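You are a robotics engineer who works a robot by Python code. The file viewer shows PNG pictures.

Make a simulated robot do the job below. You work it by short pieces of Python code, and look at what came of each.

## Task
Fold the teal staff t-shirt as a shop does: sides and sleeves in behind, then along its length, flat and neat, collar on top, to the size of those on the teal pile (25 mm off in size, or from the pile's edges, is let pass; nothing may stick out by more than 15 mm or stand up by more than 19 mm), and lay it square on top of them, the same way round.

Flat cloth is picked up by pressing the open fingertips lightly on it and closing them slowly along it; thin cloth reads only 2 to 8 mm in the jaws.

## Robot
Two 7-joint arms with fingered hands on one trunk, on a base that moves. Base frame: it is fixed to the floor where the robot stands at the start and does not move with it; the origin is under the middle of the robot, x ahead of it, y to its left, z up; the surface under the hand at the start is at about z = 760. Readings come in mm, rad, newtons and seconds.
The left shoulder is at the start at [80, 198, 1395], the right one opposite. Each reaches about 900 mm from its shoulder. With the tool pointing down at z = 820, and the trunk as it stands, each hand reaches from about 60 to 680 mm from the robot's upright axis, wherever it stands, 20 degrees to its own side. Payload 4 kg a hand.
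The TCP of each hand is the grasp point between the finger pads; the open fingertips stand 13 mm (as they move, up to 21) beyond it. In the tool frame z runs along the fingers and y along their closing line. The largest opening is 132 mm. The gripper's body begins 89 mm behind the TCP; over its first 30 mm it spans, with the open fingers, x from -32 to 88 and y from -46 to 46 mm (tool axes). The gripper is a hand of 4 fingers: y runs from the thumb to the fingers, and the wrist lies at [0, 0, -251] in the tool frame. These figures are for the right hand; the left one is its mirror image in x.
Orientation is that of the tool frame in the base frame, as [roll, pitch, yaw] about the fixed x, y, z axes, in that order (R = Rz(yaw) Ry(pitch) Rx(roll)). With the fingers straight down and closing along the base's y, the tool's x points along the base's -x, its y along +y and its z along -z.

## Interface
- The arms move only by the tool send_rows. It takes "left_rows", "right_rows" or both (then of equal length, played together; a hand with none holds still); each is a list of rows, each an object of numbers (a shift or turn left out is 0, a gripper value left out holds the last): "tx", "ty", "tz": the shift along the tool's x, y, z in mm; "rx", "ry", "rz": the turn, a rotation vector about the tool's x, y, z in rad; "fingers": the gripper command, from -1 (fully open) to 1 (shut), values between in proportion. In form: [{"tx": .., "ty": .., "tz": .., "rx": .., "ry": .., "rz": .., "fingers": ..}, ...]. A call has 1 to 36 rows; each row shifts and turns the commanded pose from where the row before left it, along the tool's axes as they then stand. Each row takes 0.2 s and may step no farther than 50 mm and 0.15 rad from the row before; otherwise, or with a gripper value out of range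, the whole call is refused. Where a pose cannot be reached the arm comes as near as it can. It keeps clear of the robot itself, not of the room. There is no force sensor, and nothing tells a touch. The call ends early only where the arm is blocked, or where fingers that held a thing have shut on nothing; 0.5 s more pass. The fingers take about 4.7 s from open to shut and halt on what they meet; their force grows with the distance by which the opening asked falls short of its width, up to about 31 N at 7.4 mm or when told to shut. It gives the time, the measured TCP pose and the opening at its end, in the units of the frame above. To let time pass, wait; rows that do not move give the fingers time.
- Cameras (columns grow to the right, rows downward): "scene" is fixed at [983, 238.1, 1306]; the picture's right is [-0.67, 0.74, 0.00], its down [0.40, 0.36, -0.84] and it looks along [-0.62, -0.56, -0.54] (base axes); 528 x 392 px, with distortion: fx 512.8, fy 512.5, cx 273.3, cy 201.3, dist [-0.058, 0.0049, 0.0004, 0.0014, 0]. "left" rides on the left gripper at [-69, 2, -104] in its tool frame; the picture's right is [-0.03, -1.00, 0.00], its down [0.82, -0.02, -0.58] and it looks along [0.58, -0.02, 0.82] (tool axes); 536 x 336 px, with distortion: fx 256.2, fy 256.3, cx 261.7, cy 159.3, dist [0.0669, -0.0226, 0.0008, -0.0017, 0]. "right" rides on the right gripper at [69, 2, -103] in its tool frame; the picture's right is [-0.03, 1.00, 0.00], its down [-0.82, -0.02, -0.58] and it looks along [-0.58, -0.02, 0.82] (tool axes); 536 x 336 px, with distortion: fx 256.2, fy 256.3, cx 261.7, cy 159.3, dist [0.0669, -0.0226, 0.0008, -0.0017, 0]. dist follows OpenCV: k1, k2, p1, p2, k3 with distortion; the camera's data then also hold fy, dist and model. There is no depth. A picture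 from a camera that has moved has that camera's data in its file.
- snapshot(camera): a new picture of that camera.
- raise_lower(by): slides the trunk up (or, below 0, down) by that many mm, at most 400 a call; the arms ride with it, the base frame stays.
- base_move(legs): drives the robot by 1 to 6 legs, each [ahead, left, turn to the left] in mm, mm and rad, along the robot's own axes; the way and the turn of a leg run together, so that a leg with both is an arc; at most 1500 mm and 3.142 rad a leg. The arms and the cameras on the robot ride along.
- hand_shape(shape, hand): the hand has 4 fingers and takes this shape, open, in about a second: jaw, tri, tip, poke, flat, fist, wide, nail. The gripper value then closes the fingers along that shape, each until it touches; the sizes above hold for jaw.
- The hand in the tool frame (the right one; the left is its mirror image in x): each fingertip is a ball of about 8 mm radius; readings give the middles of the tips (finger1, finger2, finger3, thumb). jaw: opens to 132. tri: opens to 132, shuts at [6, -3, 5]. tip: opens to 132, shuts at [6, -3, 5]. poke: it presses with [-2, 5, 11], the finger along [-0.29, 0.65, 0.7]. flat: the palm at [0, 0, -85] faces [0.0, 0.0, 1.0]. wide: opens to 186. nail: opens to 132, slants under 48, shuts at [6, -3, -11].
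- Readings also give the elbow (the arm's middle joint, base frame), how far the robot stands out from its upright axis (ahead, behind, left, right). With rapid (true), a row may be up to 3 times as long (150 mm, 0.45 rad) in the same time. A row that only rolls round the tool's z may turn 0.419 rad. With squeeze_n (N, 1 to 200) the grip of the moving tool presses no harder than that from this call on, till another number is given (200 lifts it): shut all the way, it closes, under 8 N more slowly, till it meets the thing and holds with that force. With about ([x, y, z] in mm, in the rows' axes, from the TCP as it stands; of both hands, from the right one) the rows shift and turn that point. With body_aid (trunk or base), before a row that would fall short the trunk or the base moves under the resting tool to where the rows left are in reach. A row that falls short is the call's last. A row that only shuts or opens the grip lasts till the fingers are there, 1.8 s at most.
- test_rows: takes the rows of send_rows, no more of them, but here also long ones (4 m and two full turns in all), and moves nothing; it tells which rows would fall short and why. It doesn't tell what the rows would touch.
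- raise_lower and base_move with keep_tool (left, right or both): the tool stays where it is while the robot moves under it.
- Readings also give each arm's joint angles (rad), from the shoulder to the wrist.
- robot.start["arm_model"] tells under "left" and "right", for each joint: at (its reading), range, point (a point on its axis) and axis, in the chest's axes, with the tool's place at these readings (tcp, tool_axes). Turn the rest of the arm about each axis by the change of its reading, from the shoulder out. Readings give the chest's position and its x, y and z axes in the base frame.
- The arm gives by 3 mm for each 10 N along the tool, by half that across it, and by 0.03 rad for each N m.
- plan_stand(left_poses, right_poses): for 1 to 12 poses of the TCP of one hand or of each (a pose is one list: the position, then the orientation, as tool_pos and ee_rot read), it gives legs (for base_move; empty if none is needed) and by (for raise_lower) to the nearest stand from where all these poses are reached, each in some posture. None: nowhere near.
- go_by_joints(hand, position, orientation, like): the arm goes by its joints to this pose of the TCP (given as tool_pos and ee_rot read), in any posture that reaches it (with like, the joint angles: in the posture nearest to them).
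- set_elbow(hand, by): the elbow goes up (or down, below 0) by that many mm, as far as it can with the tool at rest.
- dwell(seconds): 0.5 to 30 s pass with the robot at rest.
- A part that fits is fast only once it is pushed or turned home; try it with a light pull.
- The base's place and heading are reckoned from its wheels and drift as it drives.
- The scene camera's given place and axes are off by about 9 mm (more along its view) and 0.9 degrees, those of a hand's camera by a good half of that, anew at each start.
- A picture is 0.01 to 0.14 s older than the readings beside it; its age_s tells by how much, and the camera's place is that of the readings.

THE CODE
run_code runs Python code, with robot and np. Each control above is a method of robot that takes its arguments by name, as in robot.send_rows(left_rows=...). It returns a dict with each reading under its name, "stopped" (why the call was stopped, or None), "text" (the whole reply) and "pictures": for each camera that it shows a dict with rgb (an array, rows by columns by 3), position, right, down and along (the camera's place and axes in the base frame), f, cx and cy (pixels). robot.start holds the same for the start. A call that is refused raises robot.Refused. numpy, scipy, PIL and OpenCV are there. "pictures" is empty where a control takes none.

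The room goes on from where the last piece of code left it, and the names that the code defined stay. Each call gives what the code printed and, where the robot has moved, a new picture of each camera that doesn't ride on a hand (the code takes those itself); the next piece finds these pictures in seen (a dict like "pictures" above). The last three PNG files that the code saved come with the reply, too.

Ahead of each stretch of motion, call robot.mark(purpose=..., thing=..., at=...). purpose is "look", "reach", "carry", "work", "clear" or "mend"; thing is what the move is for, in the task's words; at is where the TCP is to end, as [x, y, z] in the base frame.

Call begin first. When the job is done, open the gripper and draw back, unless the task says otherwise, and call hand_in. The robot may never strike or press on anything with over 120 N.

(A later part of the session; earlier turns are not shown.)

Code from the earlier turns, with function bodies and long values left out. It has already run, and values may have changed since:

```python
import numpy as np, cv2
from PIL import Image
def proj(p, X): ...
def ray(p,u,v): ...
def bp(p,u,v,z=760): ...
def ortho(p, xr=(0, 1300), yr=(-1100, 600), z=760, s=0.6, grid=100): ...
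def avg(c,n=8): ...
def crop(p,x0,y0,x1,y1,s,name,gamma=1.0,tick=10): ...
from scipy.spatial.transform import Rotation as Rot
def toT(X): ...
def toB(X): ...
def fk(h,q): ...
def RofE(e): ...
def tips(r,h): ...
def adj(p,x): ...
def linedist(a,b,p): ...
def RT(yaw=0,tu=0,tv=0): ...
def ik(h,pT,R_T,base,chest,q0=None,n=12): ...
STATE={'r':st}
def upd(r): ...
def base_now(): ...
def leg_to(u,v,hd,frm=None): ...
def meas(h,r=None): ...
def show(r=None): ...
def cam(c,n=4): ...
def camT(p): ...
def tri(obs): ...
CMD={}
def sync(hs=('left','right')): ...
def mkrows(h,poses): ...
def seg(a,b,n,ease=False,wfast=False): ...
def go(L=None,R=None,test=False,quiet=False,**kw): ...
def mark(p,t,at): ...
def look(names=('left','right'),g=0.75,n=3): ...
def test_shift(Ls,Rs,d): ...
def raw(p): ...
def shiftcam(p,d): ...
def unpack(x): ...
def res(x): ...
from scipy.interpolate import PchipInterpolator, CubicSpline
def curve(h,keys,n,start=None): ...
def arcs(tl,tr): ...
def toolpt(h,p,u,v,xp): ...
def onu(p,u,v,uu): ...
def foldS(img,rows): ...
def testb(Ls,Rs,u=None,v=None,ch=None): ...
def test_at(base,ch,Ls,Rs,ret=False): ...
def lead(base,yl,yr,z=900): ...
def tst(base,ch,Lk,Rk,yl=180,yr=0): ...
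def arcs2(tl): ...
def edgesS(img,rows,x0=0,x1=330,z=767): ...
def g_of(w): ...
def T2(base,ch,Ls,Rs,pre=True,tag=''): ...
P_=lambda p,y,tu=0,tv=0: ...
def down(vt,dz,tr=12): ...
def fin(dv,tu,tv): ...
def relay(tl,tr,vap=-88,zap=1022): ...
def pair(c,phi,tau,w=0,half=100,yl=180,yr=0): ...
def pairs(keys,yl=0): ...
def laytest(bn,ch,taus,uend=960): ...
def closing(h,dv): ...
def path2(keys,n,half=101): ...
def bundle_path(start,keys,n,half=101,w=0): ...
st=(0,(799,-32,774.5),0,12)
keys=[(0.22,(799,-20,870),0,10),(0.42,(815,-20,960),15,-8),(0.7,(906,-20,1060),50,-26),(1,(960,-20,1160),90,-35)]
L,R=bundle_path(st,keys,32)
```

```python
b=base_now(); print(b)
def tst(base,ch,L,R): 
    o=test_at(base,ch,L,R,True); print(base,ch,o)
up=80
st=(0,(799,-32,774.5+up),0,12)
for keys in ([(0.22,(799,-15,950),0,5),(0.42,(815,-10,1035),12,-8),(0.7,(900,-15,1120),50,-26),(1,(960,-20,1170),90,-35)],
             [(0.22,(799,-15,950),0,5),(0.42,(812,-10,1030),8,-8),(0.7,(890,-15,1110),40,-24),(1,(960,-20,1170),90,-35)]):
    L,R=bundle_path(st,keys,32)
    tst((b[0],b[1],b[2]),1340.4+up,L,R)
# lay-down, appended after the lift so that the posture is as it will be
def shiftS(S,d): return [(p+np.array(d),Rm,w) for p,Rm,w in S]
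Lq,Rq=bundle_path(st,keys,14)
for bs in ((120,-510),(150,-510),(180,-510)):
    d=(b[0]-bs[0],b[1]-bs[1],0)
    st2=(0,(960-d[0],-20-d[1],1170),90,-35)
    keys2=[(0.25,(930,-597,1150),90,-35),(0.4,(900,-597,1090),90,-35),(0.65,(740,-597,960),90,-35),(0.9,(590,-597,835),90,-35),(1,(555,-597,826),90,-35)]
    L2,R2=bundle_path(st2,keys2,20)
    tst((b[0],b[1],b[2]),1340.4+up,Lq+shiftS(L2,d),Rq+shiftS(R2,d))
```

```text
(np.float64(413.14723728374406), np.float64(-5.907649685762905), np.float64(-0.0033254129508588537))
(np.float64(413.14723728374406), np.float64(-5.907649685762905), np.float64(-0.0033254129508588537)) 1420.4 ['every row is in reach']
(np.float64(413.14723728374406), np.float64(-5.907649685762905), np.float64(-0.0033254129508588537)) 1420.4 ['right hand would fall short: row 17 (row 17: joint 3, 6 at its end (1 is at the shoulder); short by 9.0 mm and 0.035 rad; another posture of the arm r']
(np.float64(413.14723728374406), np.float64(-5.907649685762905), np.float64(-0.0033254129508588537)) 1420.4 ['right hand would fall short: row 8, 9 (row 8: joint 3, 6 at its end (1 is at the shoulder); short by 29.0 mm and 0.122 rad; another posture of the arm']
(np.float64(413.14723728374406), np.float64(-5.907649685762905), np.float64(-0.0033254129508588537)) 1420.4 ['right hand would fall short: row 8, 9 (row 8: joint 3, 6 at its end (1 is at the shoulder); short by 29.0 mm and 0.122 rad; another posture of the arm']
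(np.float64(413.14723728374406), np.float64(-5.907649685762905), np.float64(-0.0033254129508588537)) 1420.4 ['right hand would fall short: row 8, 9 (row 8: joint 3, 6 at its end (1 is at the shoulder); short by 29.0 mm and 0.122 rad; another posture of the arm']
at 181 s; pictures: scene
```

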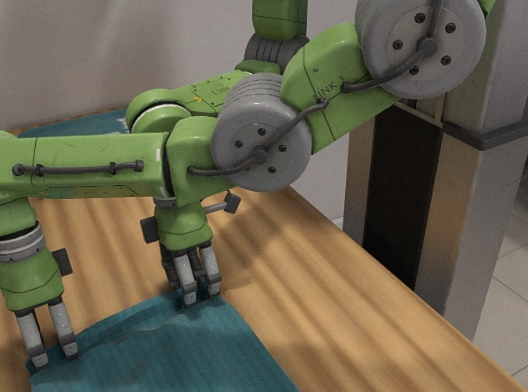

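```python
mark('carry','folded teal t-shirt to the teal pile',(565,-597,828))
r=upd(robot.raise_lower(by=80))
show()
for h in CMD: print(h,meas(h)[0],CMD[h][0])
cams=look(('left','right','scene'))
```

```text
t 182.3 stopped None base [413.1  -5.9  -0. ] chest 1419.7
  left [899.8 -28.1 854.5] z [  0.  20. -98.] y [-0. 98. 20.] w 15.3 tips [[-17.6, 7.8, 1.8], [18.4, 9.9, 2.8], [17.6, -7.0, 0.5], [-17.6, -9.1, 2.2]] q [-0.583, 0.272, 0.442, 0.799, 2.313, 1.984, -1.637]
  right [698.4 -35.8 854.2] z [ -0.  21. -98.] y [-0. 98. 21.] w 17.0 tips [[18.4, 8.0, 0.8], [-17.6, 11.4, 1.7], [-18.2, -7.5, 2.0], [17.8, -8.9, 0.9]] q [-0.525, -0.49, 0.33, 1.85, 2.702, 1.925, 1.485]
left [899.8 -28.1 854.5] [900.  -28.  774.5]
right [698.4 -35.8 854.2] [698.  -36.  774.5]
at 182 s; pictures: scene, left.png, right.png, scene.png
```

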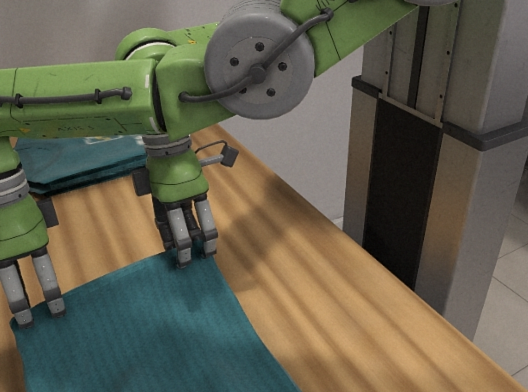

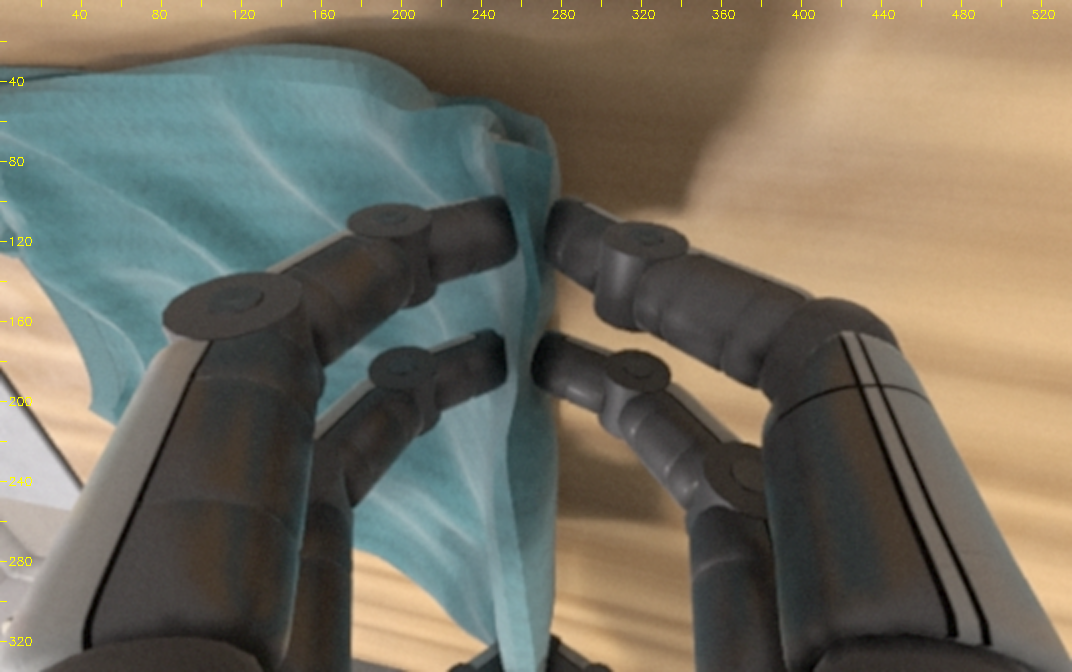

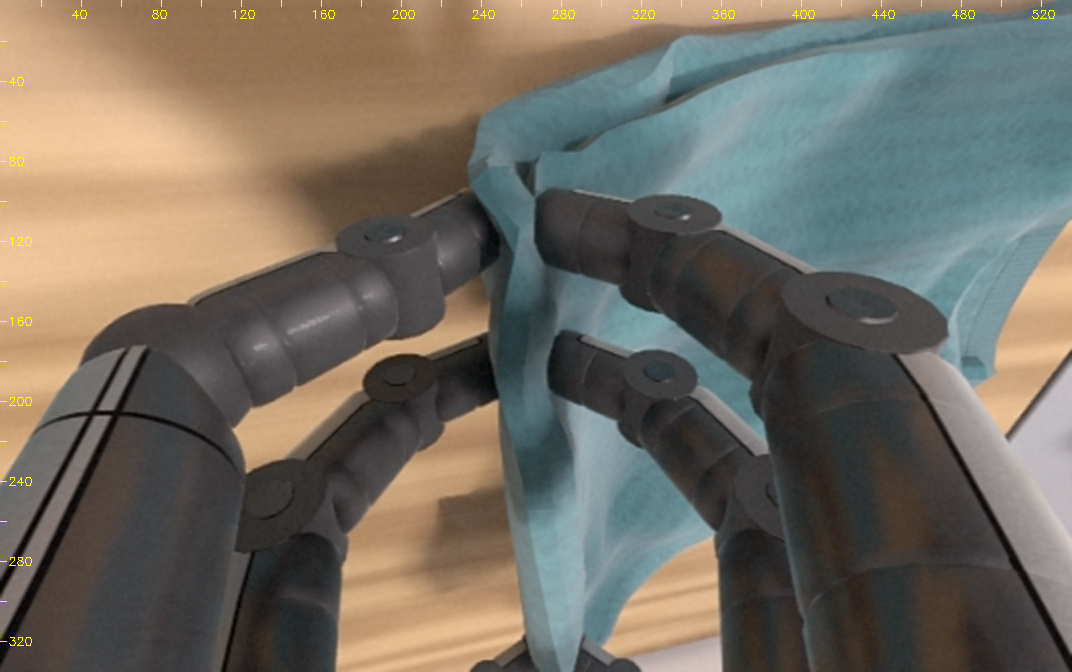

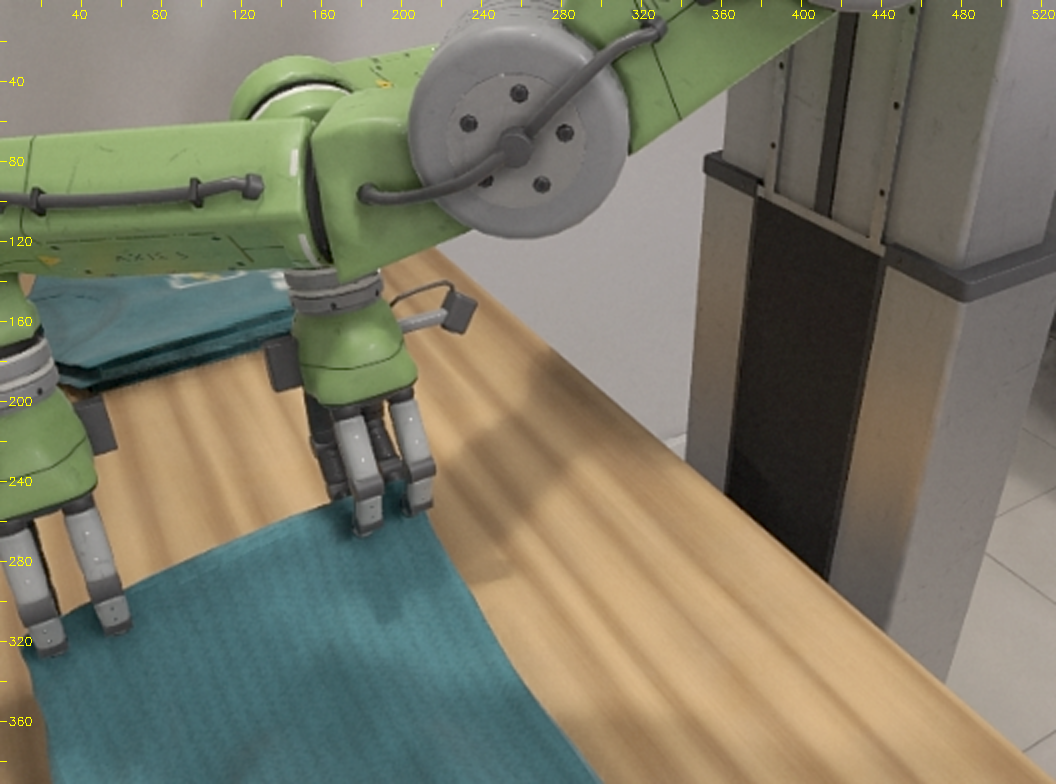

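```python
for h in CMD: CMD[h]=(CMD[h][0]+np.array([0,0,79.7]),CMD[h][1],0)
st=(0,(799,-32,854.2),0,12)
keys=[(0.22,(799,-12,950),0,5),(0.42,(817,-5,1035),12,-9),(0.7,(902,-12,1118),50,-27),(1,(960,-20,1170),90,-35)]
L,R=bundle_path(st,keys,32)
# fade out the small offset between the hands along v
n=len(L)
L=[(p+np.array([0,4*(1-(i+1)/12),0])*(i<12),Rm,w) for i,(p,Rm,w) in enumerate(L)]
R=[(p-np.array([0,4*(1-(i+1)/12),0])*(i<12),Rm,w) for i,(p,Rm,w) in enumerate(R)]
t=go(L,R,test=True)
if 'every row' in t['text']:
    r=go(L,R)
    cams=look(('left','right','scene'))
```

```text
every row is in reach
left fingertips at the last pose, as now bent (base frame): [[940.0, -188.0, 1164.0], [927.0, -222.0, 1163.0], [940.0, -226.0, 1174.0], [953.0, -192.0, 1174.0]]
right fingertips at the last pose, as now bent (base frame): [[869.0, -417.0, 1165.0], [878.0, -382.0, 1162.0], [893.0, -386.0, 1173.0], [883.0, -421.0, 1174.0]]
t 189.8 stopped None base [413.1  -5.9  -0. ] chest 1417.2
  left [ 958.7   82.2 1169.9] z [ 57.  -0. -82.] y [-82.  -0. -57.] w 14.3 tips [[-17.8, 7.0, 1.6], [17.2, 9.1, 1.7], [18.1, -8.3, 2.2], [-16.7, -9.3, 2.4]] q [-0.318, -0.143, 0.93, 1.691, 2.033, 2.414, -0.71]
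  right [ 959.8 -121.  1169.7] z [ 57.  -0. -82.] y [-82.   0. -57.] w 16.0 tips [[17.4, 6.9, 1.3], [-18.1, 8.4, 1.0], [-18.1, -8.8, 1.3], [18.4, -9.4, 1.8]] q [-0.264, -0.469, 1.415, 1.36, 2.269, 2.107, -0.525]
   err left [-1.3  1.2 -0.1] [-0.2  0.   0.2]
   err right [-0.2  0.  -0.3] [-0.  -0.1 -0. ]
at 192 s; pictures: scene, left.png, right.png, scene.png
```

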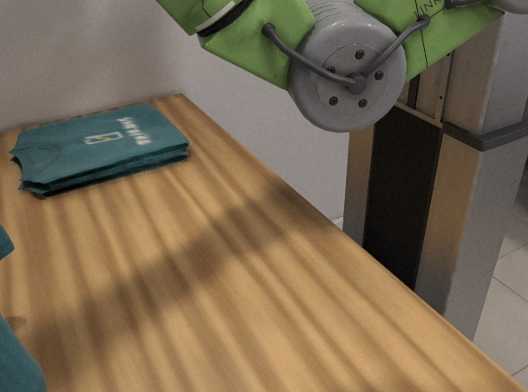

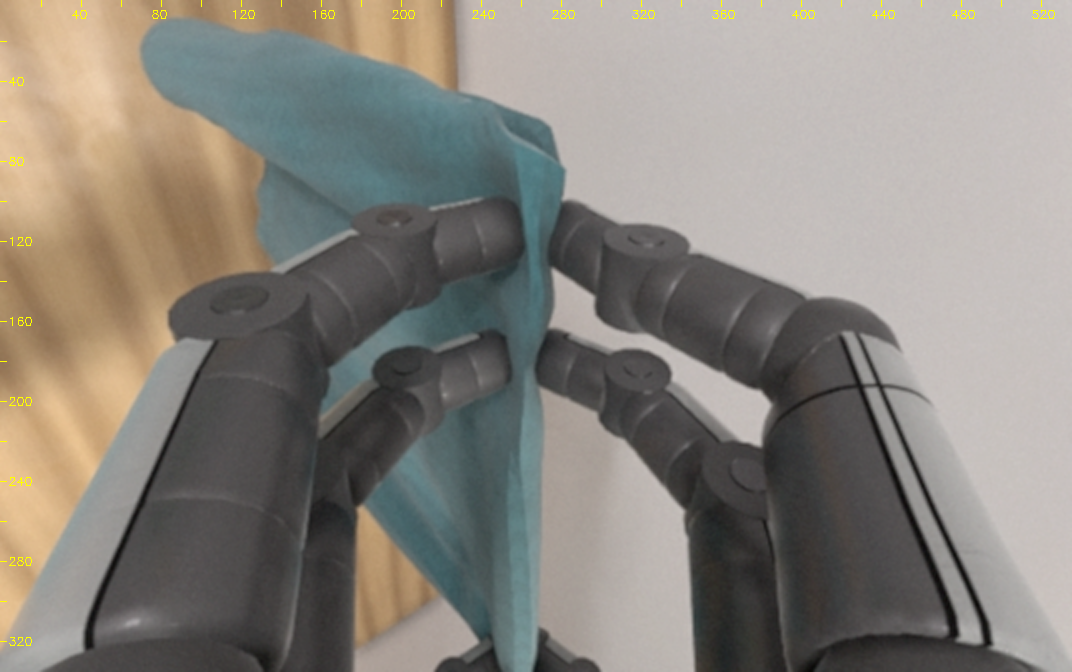

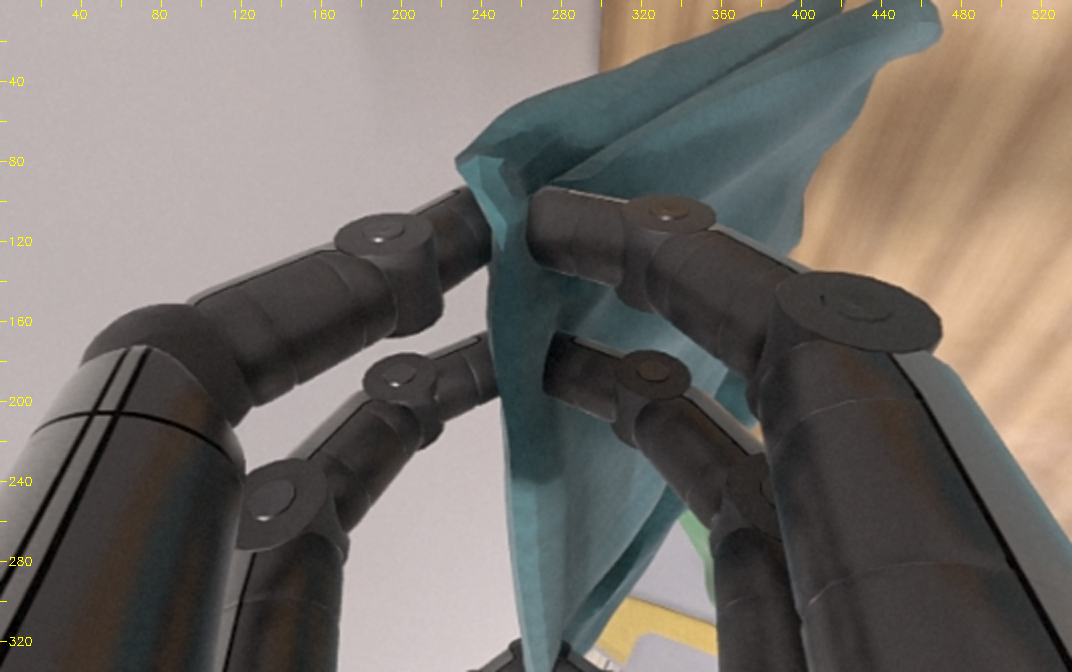

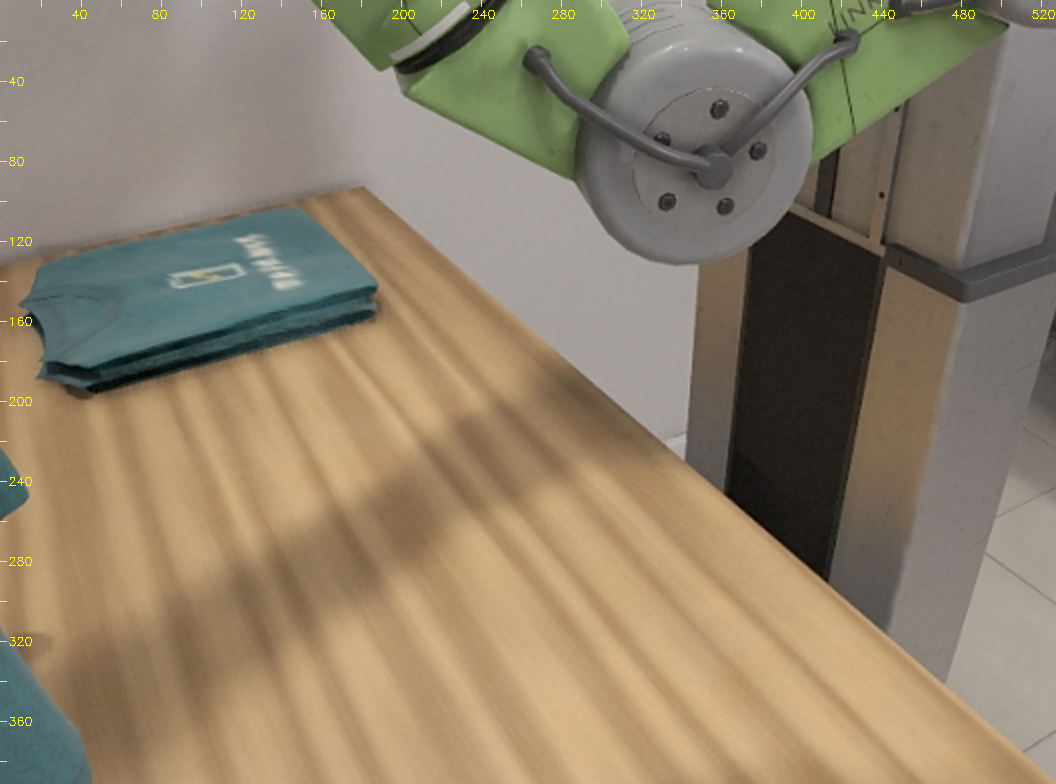

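```python
cams=look(('left','right','scene'))
show()
print(CMD['left'][0],CMD['right'][0],base_now())
```

```text
t 189.8 stopped None base [413.1  -5.9  -0. ] chest 1417.2
  left [ 958.7   82.2 1169.9] z [ 57.  -0. -82.] y [-82.  -0. -57.] w 14.3 tips [[-17.8, 7.0, 1.6], [17.2, 9.1, 1.7], [18.1, -8.3, 2.2], [-16.7, -9.3, 2.4]] q [-0.318, -0.143, 0.93, 1.691, 2.033, 2.414, -0.71]
  right [ 959.8 -121.  1169.7] z [ 57.  -0. -82.] y [-82.   0. -57.] w 16.0 tips [[17.4, 6.9, 1.3], [-18.1, 8.4, 1.0], [-18.1, -8.8, 1.3], [18.4, -9.4, 1.8]] q [-0.264, -0.469, 1.415, 1.36, 2.269, 2.107, -0.525]
[ 960.   81. 1170.] [ 960. -121. 1170.] (np.float64(413.14723728374406), np.float64(-5.907649685762905), np.float64(-0.0033254129508588537))
at 195 s; pictures: left.png, right.png, scene.png
```

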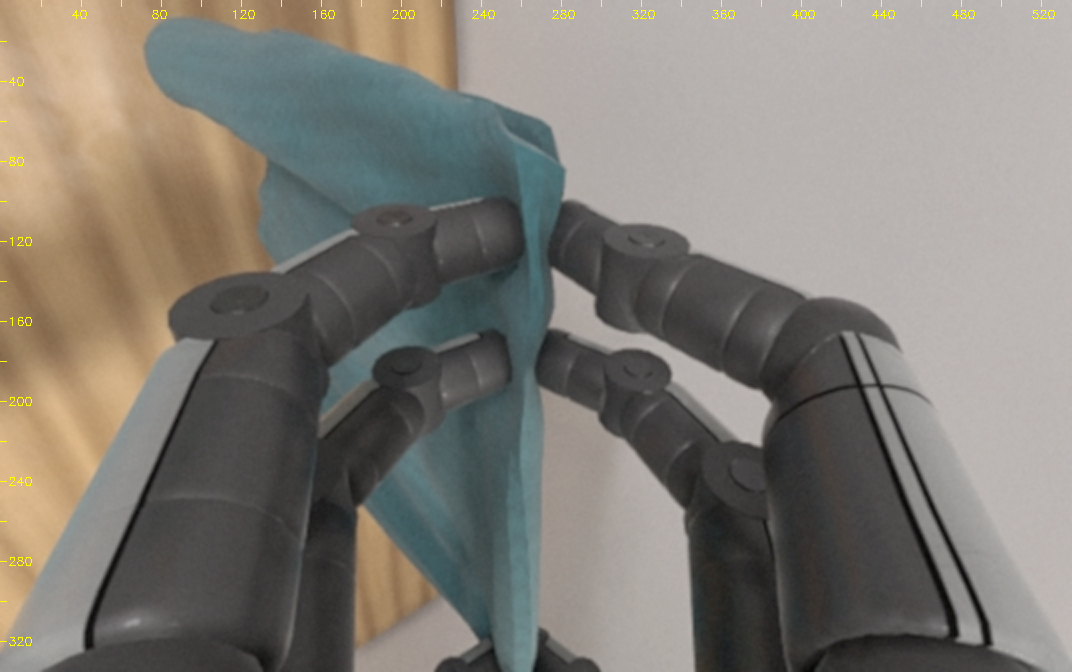

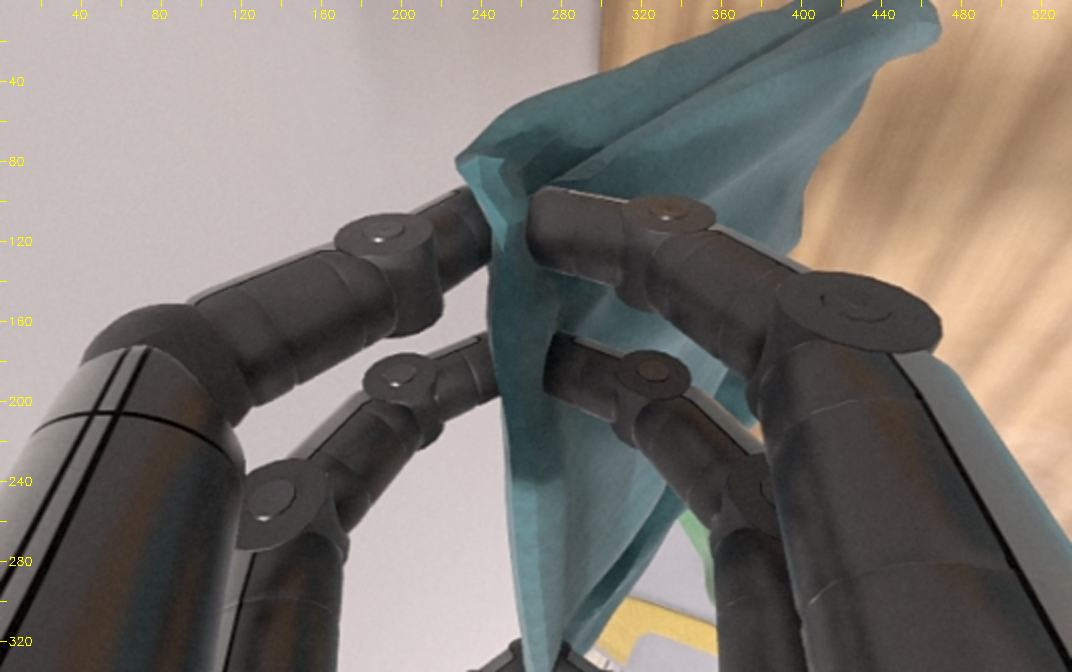

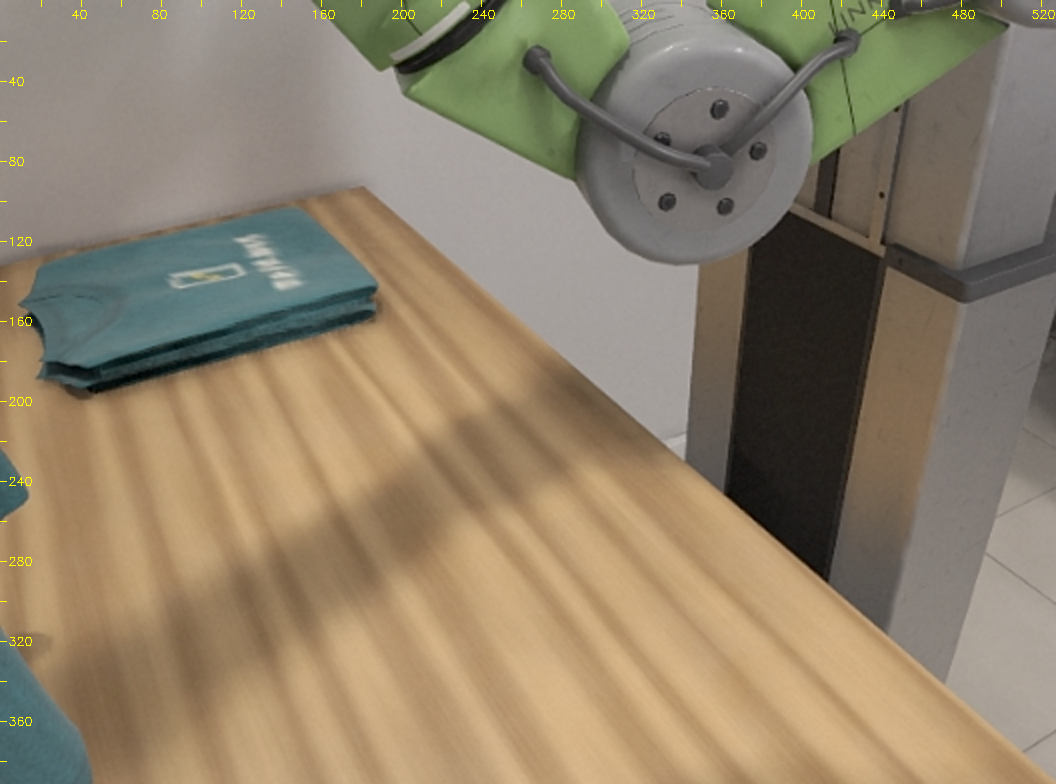

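```python
r=STATE['r']; print(r['stands out'], toT(np.array(r['left_elbow'])), toT(np.array(r['right_elbow'])))
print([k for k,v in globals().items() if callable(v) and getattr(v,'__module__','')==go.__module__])
b=base_now()
for bs in ((120,-510),(120,-480),(160,-490),(200,-490)):
    d=(b[0]-bs[0],b[1]-bs[1],0)
    st2=(0,(960-d[0],-20-d[1],1170),90,-35)
    keys2=[(0.25,(930,-597,1150),90,-35),(0.4,(900,-597,1090),90,-35),(0.65,(740,-597,960),90,-35),(0.9,(590,-597,835),90,-35),(1,(545,-597,826),90,-35)]
    L2,R2=bundle_path(st2,keys2,30)
    print(bs,end=' '); tst((bs[0],bs[1],0),1417,L2,R2)
```

```text
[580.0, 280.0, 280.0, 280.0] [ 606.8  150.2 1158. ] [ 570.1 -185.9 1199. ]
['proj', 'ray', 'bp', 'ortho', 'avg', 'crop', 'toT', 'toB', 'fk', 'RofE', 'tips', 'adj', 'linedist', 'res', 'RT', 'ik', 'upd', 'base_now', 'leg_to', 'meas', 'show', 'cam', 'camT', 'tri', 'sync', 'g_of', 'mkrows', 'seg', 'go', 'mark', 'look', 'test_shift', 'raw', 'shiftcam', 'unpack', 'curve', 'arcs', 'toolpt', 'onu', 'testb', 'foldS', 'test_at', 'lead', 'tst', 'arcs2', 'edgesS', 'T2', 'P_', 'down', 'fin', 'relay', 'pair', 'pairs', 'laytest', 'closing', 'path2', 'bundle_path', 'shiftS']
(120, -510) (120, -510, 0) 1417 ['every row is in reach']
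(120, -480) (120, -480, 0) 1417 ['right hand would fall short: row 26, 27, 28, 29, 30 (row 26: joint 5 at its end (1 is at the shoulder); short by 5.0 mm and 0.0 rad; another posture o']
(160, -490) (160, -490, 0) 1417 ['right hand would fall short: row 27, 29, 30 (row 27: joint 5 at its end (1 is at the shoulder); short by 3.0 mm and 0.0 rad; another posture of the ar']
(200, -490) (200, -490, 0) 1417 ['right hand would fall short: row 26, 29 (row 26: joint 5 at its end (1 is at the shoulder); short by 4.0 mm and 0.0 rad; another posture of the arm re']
at 195 s; pictures: scene
```

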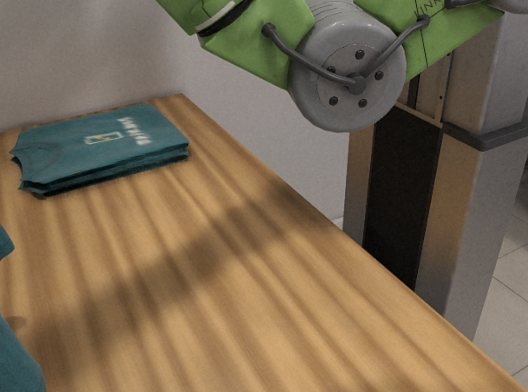

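```python
def laytest2(bs,ch,tau_end,tau_out=None):
    d=(b[0]-bs[0],b[1]-bs[1],0)
    st2=(0,(960-d[0],-20-d[1],1170+ch-1417),90,-35)
    keys2=[(0.2,(930,-597,1150),90,-35),(0.35,(900,-597,1090),90,-35),(0.55,(740,-597,960),90,(-35+tau_end)/2),(0.75,(590,-597,835),90,tau_end),(0.85,(545,-597,826),90,tau_end),(1,(490,-597,850),90,tau_out or tau_end)]
    L2,R2=bundle_path(st2,keys2,34)
    o=test_at((bs[0],bs[1],0),ch,L2,R2,True); print(bs,ch,tau_end,[x[:130] for x in o])
for bs in ((120,-510),(120,-525),(80,-510),(170,-520)):
    for ch in (1417,1380):
        for te in (-25,-35,-45):
            laytest2(bs,ch,te)
```

```text
(120, -510) 1417 -25 ['every row is in reach']
(120, -510) 1417 -35 ['every row is in reach']
(120, -510) 1417 -45 ['every row is in reach']
(120, -510) 1380 -25 ['every row is in reach']
(120, -510) 1380 -35 ['every row is in reach']
(120, -510) 1380 -45 ['every row is in reach']
(120, -525) 1417 -25 ['every row is in reach']
(120, -525) 1417 -35 ['every row is in reach']
(120, -525) 1417 -45 ['every row is in reach']
(120, -525) 1380 -25 ['every row is in reach']
(120, -525) 1380 -35 ['every row is in reach']
(120, -525) 1380 -45 ['every row is in reach']
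(80, -510) 1417 -25 ['left hand would fall short: row 7, 8 (row 7: the arm is stretched; short by 5.0 mm and 0.0 rad; another posture of the arm reaches']
(80, -510) 1417 -35 ['left hand would fall short: row 7, 8 (row 7: the arm is stretched; short by 5.0 mm and 0.0 rad; another posture of the arm reaches']
(80, -510) 1417 -45 ['left hand would fall short: row 7, 8 (row 7: the arm is stretched; short by 5.0 mm and 0.0 rad; another posture of the arm reaches']
(80, -510) 1380 -25 ['every row is in reach']
(80, -510) 1380 -35 ['every row is in reach']
(80, -510) 1380 -45 ['every row is in reach']
(170, -520) 1417 -25 ['every row is in reach']
(170, -520) 1417 -35 ['every row is in reach']
(170, -520) 1417 -45 ['every row is in reach']
(170, -520) 1380 -25 ['every row is in reach']
(170, -520) 1380 -35 ['every row is in reach']
(170, -520) 1380 -45 ['every row is in reach']
at 195 s; pictures: scene
```

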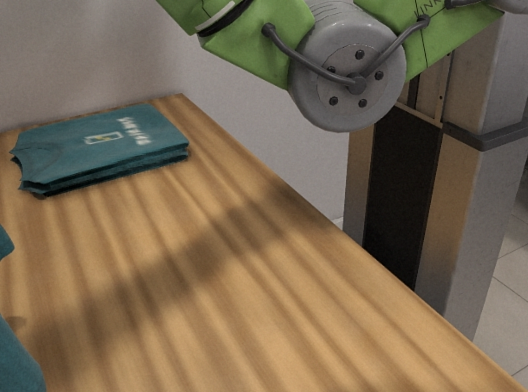

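```python
b0=base_now(); old={h:CMD[h] for h in CMD}
r=upd(robot.base_move(legs=[leg_to(150,-513,0)]))
show(); print(r['stands out'])
b1=base_now()
Rz=Rot.from_euler('z',np.radians(b1[2]-b0[2])).as_matrix()
for h in CMD:
    p=Rz@(old[h][0]-[b0[0],b0[1],0])+[b1[0],b1[1],0]; print(h,p,meas(h)[0]); CMD[h]=(p,Rz@old[h][1],0)
cams=look(('left','right','scene'))
```

```text
t 199.1 stopped None base [ 146.8 -528.6   -0.5] chest 1417.2
  left [ 696.3 -443.1 1170.2] z [ 57.  -1. -82.] y [-82.   0. -57.] w 14.3 tips [[-17.8, 7.0, 1.6], [17.2, 9.1, 1.7], [18.1, -8.3, 2.2], [-16.7, -9.3, 2.4]] q [-0.318, -0.143, 0.93, 1.691, 2.033, 2.414, -0.71]
  right [ 695.4 -646.2 1170.7] z [ 57.  -0. -82.] y [-82.   1. -57.] w 16.0 tips [[17.4, 6.9, 1.3], [-17.3, 8.8, 1.7], [-18.1, -8.8, 1.3], [18.4, -9.4, 1.8]] q [-0.264, -0.469, 1.419, 1.358, 2.267, 2.11, -0.527]
[570.0, 280.0, 280.0, 280.0]
left [ 694.5 -446.7 1170. ] [ 696.3 -443.1 1170.2]
right [ 692.6 -648.7 1170. ] [ 695.4 -646.2 1170.7]
at 201 s; pictures: scene, left.png, right.png, scene.png
```

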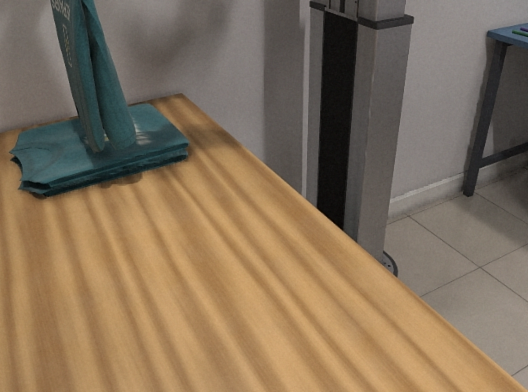

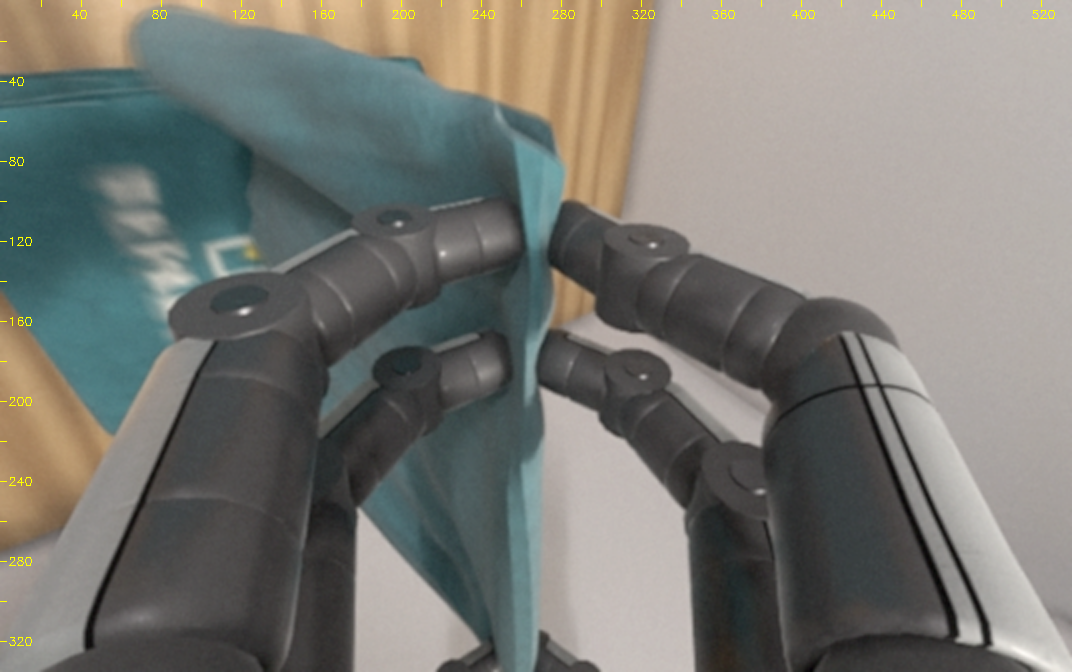

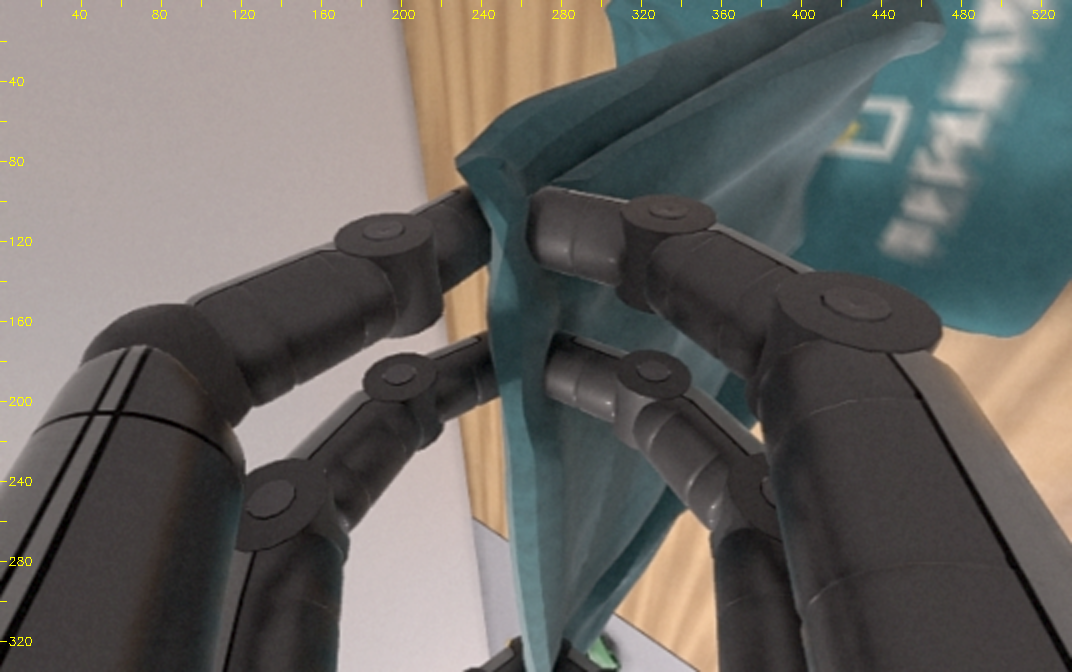

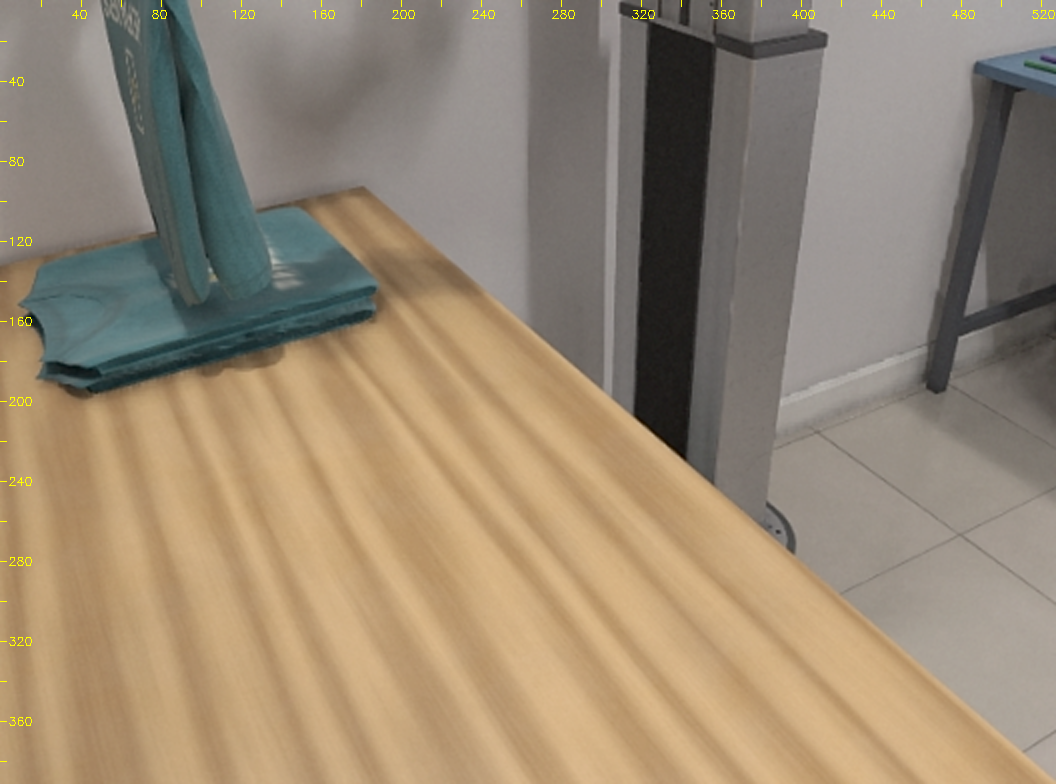

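```python
cams=look(('left','right','scene'),n=6)
S=cams['scene']
crop(S,0,0,200,200,5,'s1.png',0.7,10)
crop(cams['left'],0,0,300,250,3.5,'l1.png',0.7,20)
crop(cams['right'],236,0,536,250,3.5,'r1.png',0.7,20)
print(S['position'],cams['left']['position'],cams['right']['position'])
for h in CMD: print(meas(h)[0])
```

```text
[ 870.7  502.  1296.8] [ 636.1 -373.7 1251.8] [ 637.1 -708.4 1249.9]
[ 696.3 -443.1 1170.2]
[ 695.4 -646.2 1170.7]
at 201 s; pictures: s1.png, l1.png, r1.png
```

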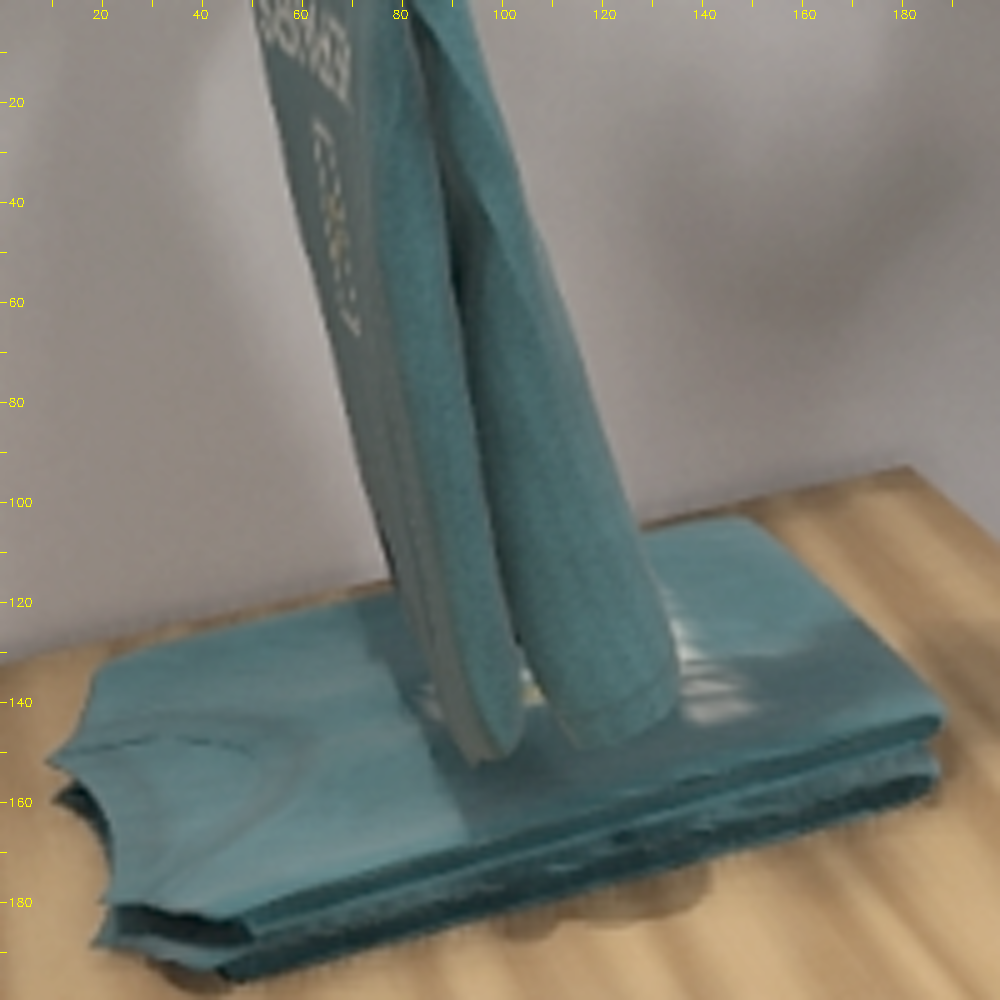

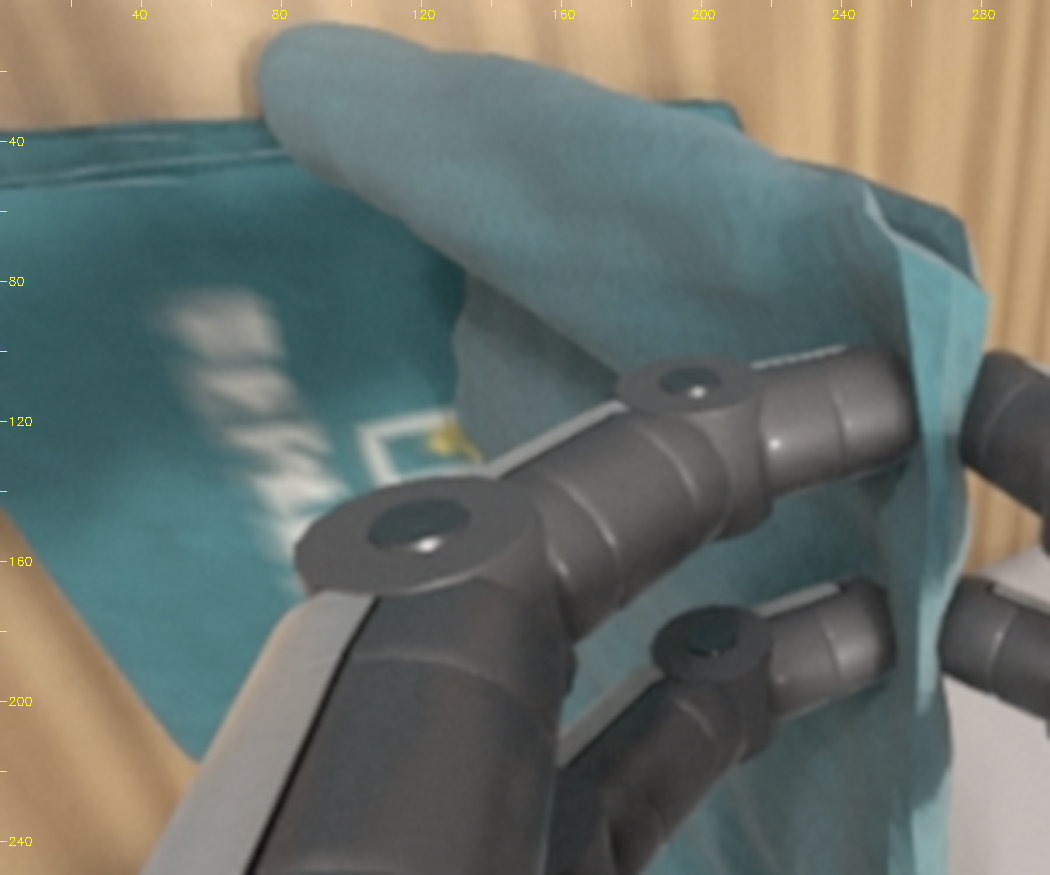

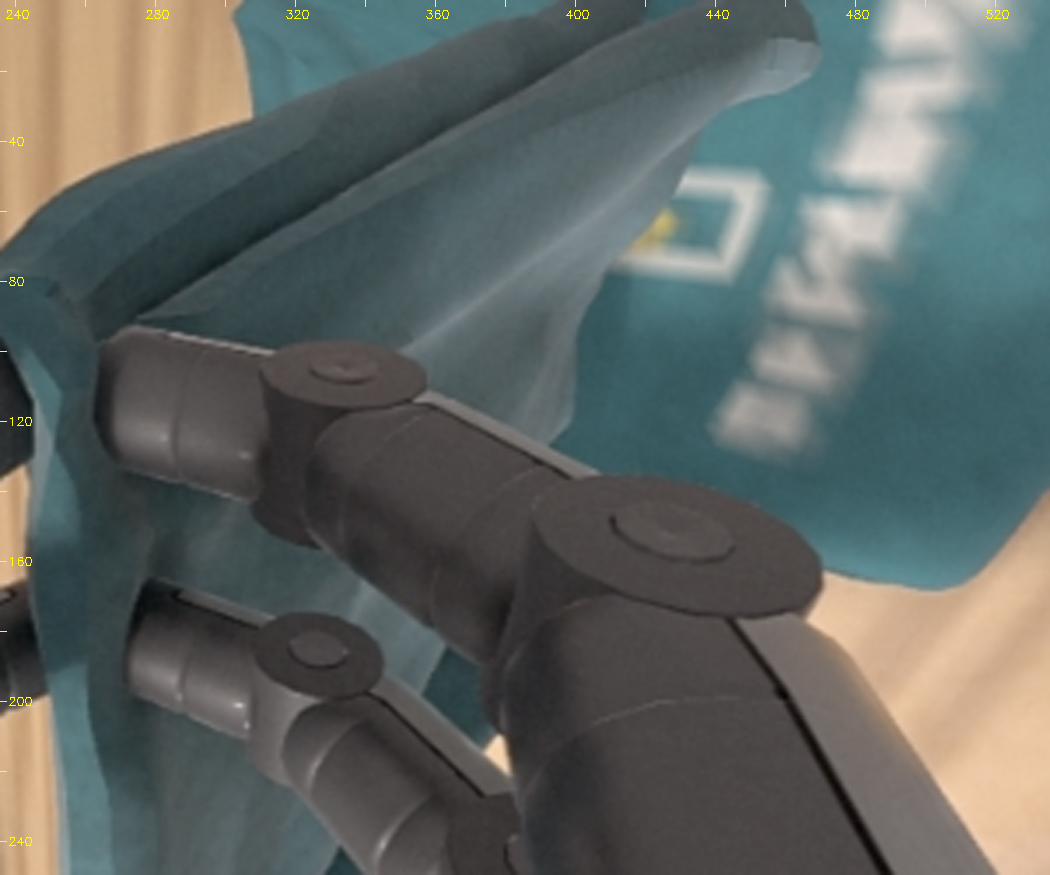

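```python
def onv(c,px,v):
    d=ray(c,*px); t=(v-c['position'][1])/d[1]; return c['position']+t*d
for nm,px in (('sh front',(90,143)),('sh bottom',(96,152)),('sh back',(104,142)),('hem front',(107,138)),('hem bottom',(118,149)),('hem back',(134,140)),('top L',(73,0)),('top R',(92,0))):
    print(nm,onv(S,px,-415).round(),onv(S,px,-440).round())
print('neck?',onv(S,(96,152),-470).round())
print(tri([(S,(134,140)),(cams['left'],(75,25))]))
print(tri([(S,(122,148)),(cams['left'],(90,8))]))
for z in (865,):
    for px in ((75,25),(90,8),(110,12),(85,45),(130,100),(133,78),(138,130)): print('L',px,bp(cams['left'],*px,z).round())
    for px in ((468,12),(455,25),(440,32),(410,75),(400,100),(398,122),(420,0),(396,0)): print('R',px,bp(cams['right'],*px,z).round())
# pile in the hand cameras vs scene
print('pile corner near-right: R cam',bp(cams['right'],505,167,800).round(),' scene',bp(S,148,104,800).round())
print('pile near-left corner scene',bp(S,187,142,800).round(), bp(S,186,157,764).round())
print('neck pts scene',bp(S,10,152,782).round(),bp(S,21,180,782).round(),bp(S,11,160,770).round(),bp(S,18,188,770).round())
print('logo corner', tri([(cams['left'],(103,121)),(cams['right'],(454,50))]), tri([(cams['left'],(110,137)),(cams['right'],(443,79))]))
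```

```text
sh front [ 746. -415.  870.] [ 743. -440.  858.]
sh bottom [ 739. -415.  849.] [ 735. -440.  837.]
sh back [ 720. -415.  865.] [ 716. -440.  854.]
hem front [ 713. -415.  872.] [ 709. -440.  860.]
hem bottom [ 697. -415.  844.] [ 692. -440.  832.]
hem back [ 663. -415.  855.] [ 658. -440.  843.]
top L [ 725. -415. 1126.] [ 721. -440. 1121.]
top R [ 695. -415. 1122.] [ 690. -440. 1117.]
neck? [ 731. -470.  822.]
(array([ 657.2, -431.7,  846.4]), [2.3, 2.3])
(array([ 682.3, -416.7,  841.8]), [6.4, 6.4])
L (75, 25) [ 654. -428.  865.]
L (90, 8) [ 674. -413.  865.]
L (110, 12) [ 692. -417.  865.]
L (85, 45) [ 656. -449.  865.]
L (130, 100) [ 685. -522.  865.]
L (133, 78) [ 696. -494.  865.]
L (138, 130) [ 683. -569.  865.]
R (468, 12) [ 644. -667.  865.]
R (455, 25) [ 652. -654.  865.]
R (440, 32) [ 663. -647.  865.]
R (410, 75) [ 679. -596.  865.]
R (400, 100) [ 682. -562.  865.]
R (398, 122) [ 676. -530.  865.]
R (420, 0) [ 692. -677.  865.]
R (396, 0) [ 717. -678.  865.]
pile corner near-right: R cam [ 533. -467.  800.]  scene [ 546. -713.  800.]
pile near-left corner scene [ 541. -459.  800.] [ 546. -461.  764.]
neck pts scene [ 887. -654.  782.] [ 881. -509.  782.] [ 890. -638.  770.] [ 891. -502.  770.]
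logo corner (array([ 647.1, -602.3,  732.9]), [1.1, 1.1]) (array([ 645.4, -586.8,  831.3]), [1.4, 1.4])
at 201 s; pictures: none, as the robot has not moved
```

```python
Lc=cams['left'];Rc=cams['right']
for px,z in (((0,37),764),((75,34),764),((190,28),764),((208,29),764),((0,53),795),((60,47),790),((0,145),795),((30,183),795),((57,218),795)): print('L',px,z,bp(Lc,*px,z).round())
for px,z in (((470,163),792),((495,167),795),((512,165),795),((535,140),795),((303,4),779),((307,30),779)): print('R',px,z,bp(Rc,*px,z).round())
print(tri([(Lc,(103,121)),(Rc,(443,79))]),tri([(Lc,(110,137)),(Rc,(454,50))]))
print(tri([(Lc,(208,29)),(S,(45,195))]))
a=ortho(Lc,(450,1000),(-850,-350),790,1.0,50); b_=ortho(Rc,(450,1000),(-850,-350),790,1.0,50); c_=ortho(S,(450,1000),(-850,-350),790,1.0,50)
Image.fromarray((255*(np.hstack([a,b_,c_])/255.)**0.7).astype(np.uint8)).save('o.png')
```

```text
L (0, 37) 764 [ 576. -452.  764.]
L (75, 34) 764 [ 655. -454.  764.]
L (190, 28) 764 [ 824. -456.  764.]
L (208, 29) 764 [ 858. -459.  764.]
L (0, 53) 795 [ 572. -464.  795.]
L (60, 47) 790 [ 632. -464.  790.]
L (0, 145) 795 [ 523. -578.  795.]
L (30, 183) 795 [ 527. -649.  795.]
L (57, 218) 795 [ 531. -730.  795.]
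R (470, 163) 792 [ 570. -455.  792.]
R (495, 167) 795 [ 542. -460.  795.]
R (512, 165) 795 [ 527. -470.  795.]
R (535, 140) 795 [ 521. -514.  795.]
R (303, 4) 779 [ 884. -664.  779.]
R (307, 30) 779 [ 873. -625.  779.]
(array([ 645.7, -575.8,  793.2]), [1.1, 1.1]) (array([ 646.7, -612.2,  781.1]), [1.5, 1.5])
(array([ 851.3, -457.1,  766.8]), [5.3, 5.3])
at 201 s; pictures: o.png
```

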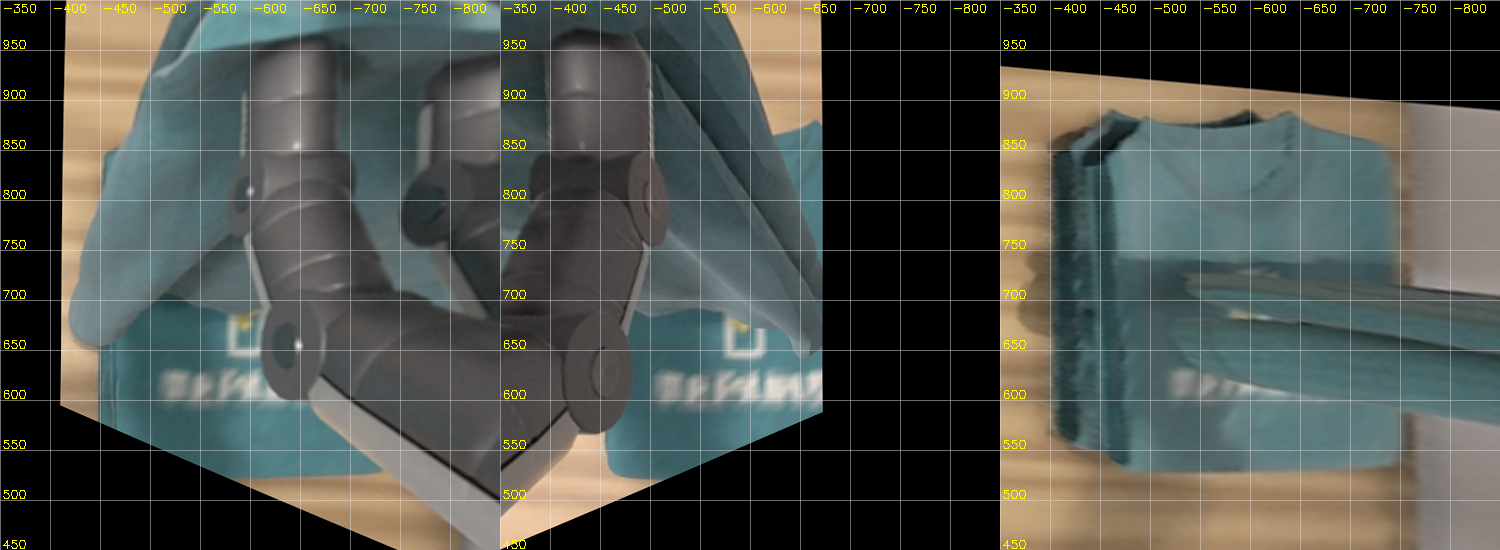

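```python
s=robot.snapshot(camera='left'); print([k for k in s.keys()])
if 'left_tool_pos' in s: print(toT(np.array(s['left_tool_pos'])),toT(np.array(s['right_tool_pos'])),s.get('robot x, y, heading'))
```

```text
['stopped', 'text', 'taken', 'pictures']
at 201 s; pictures: none, as the robot has not moved
```

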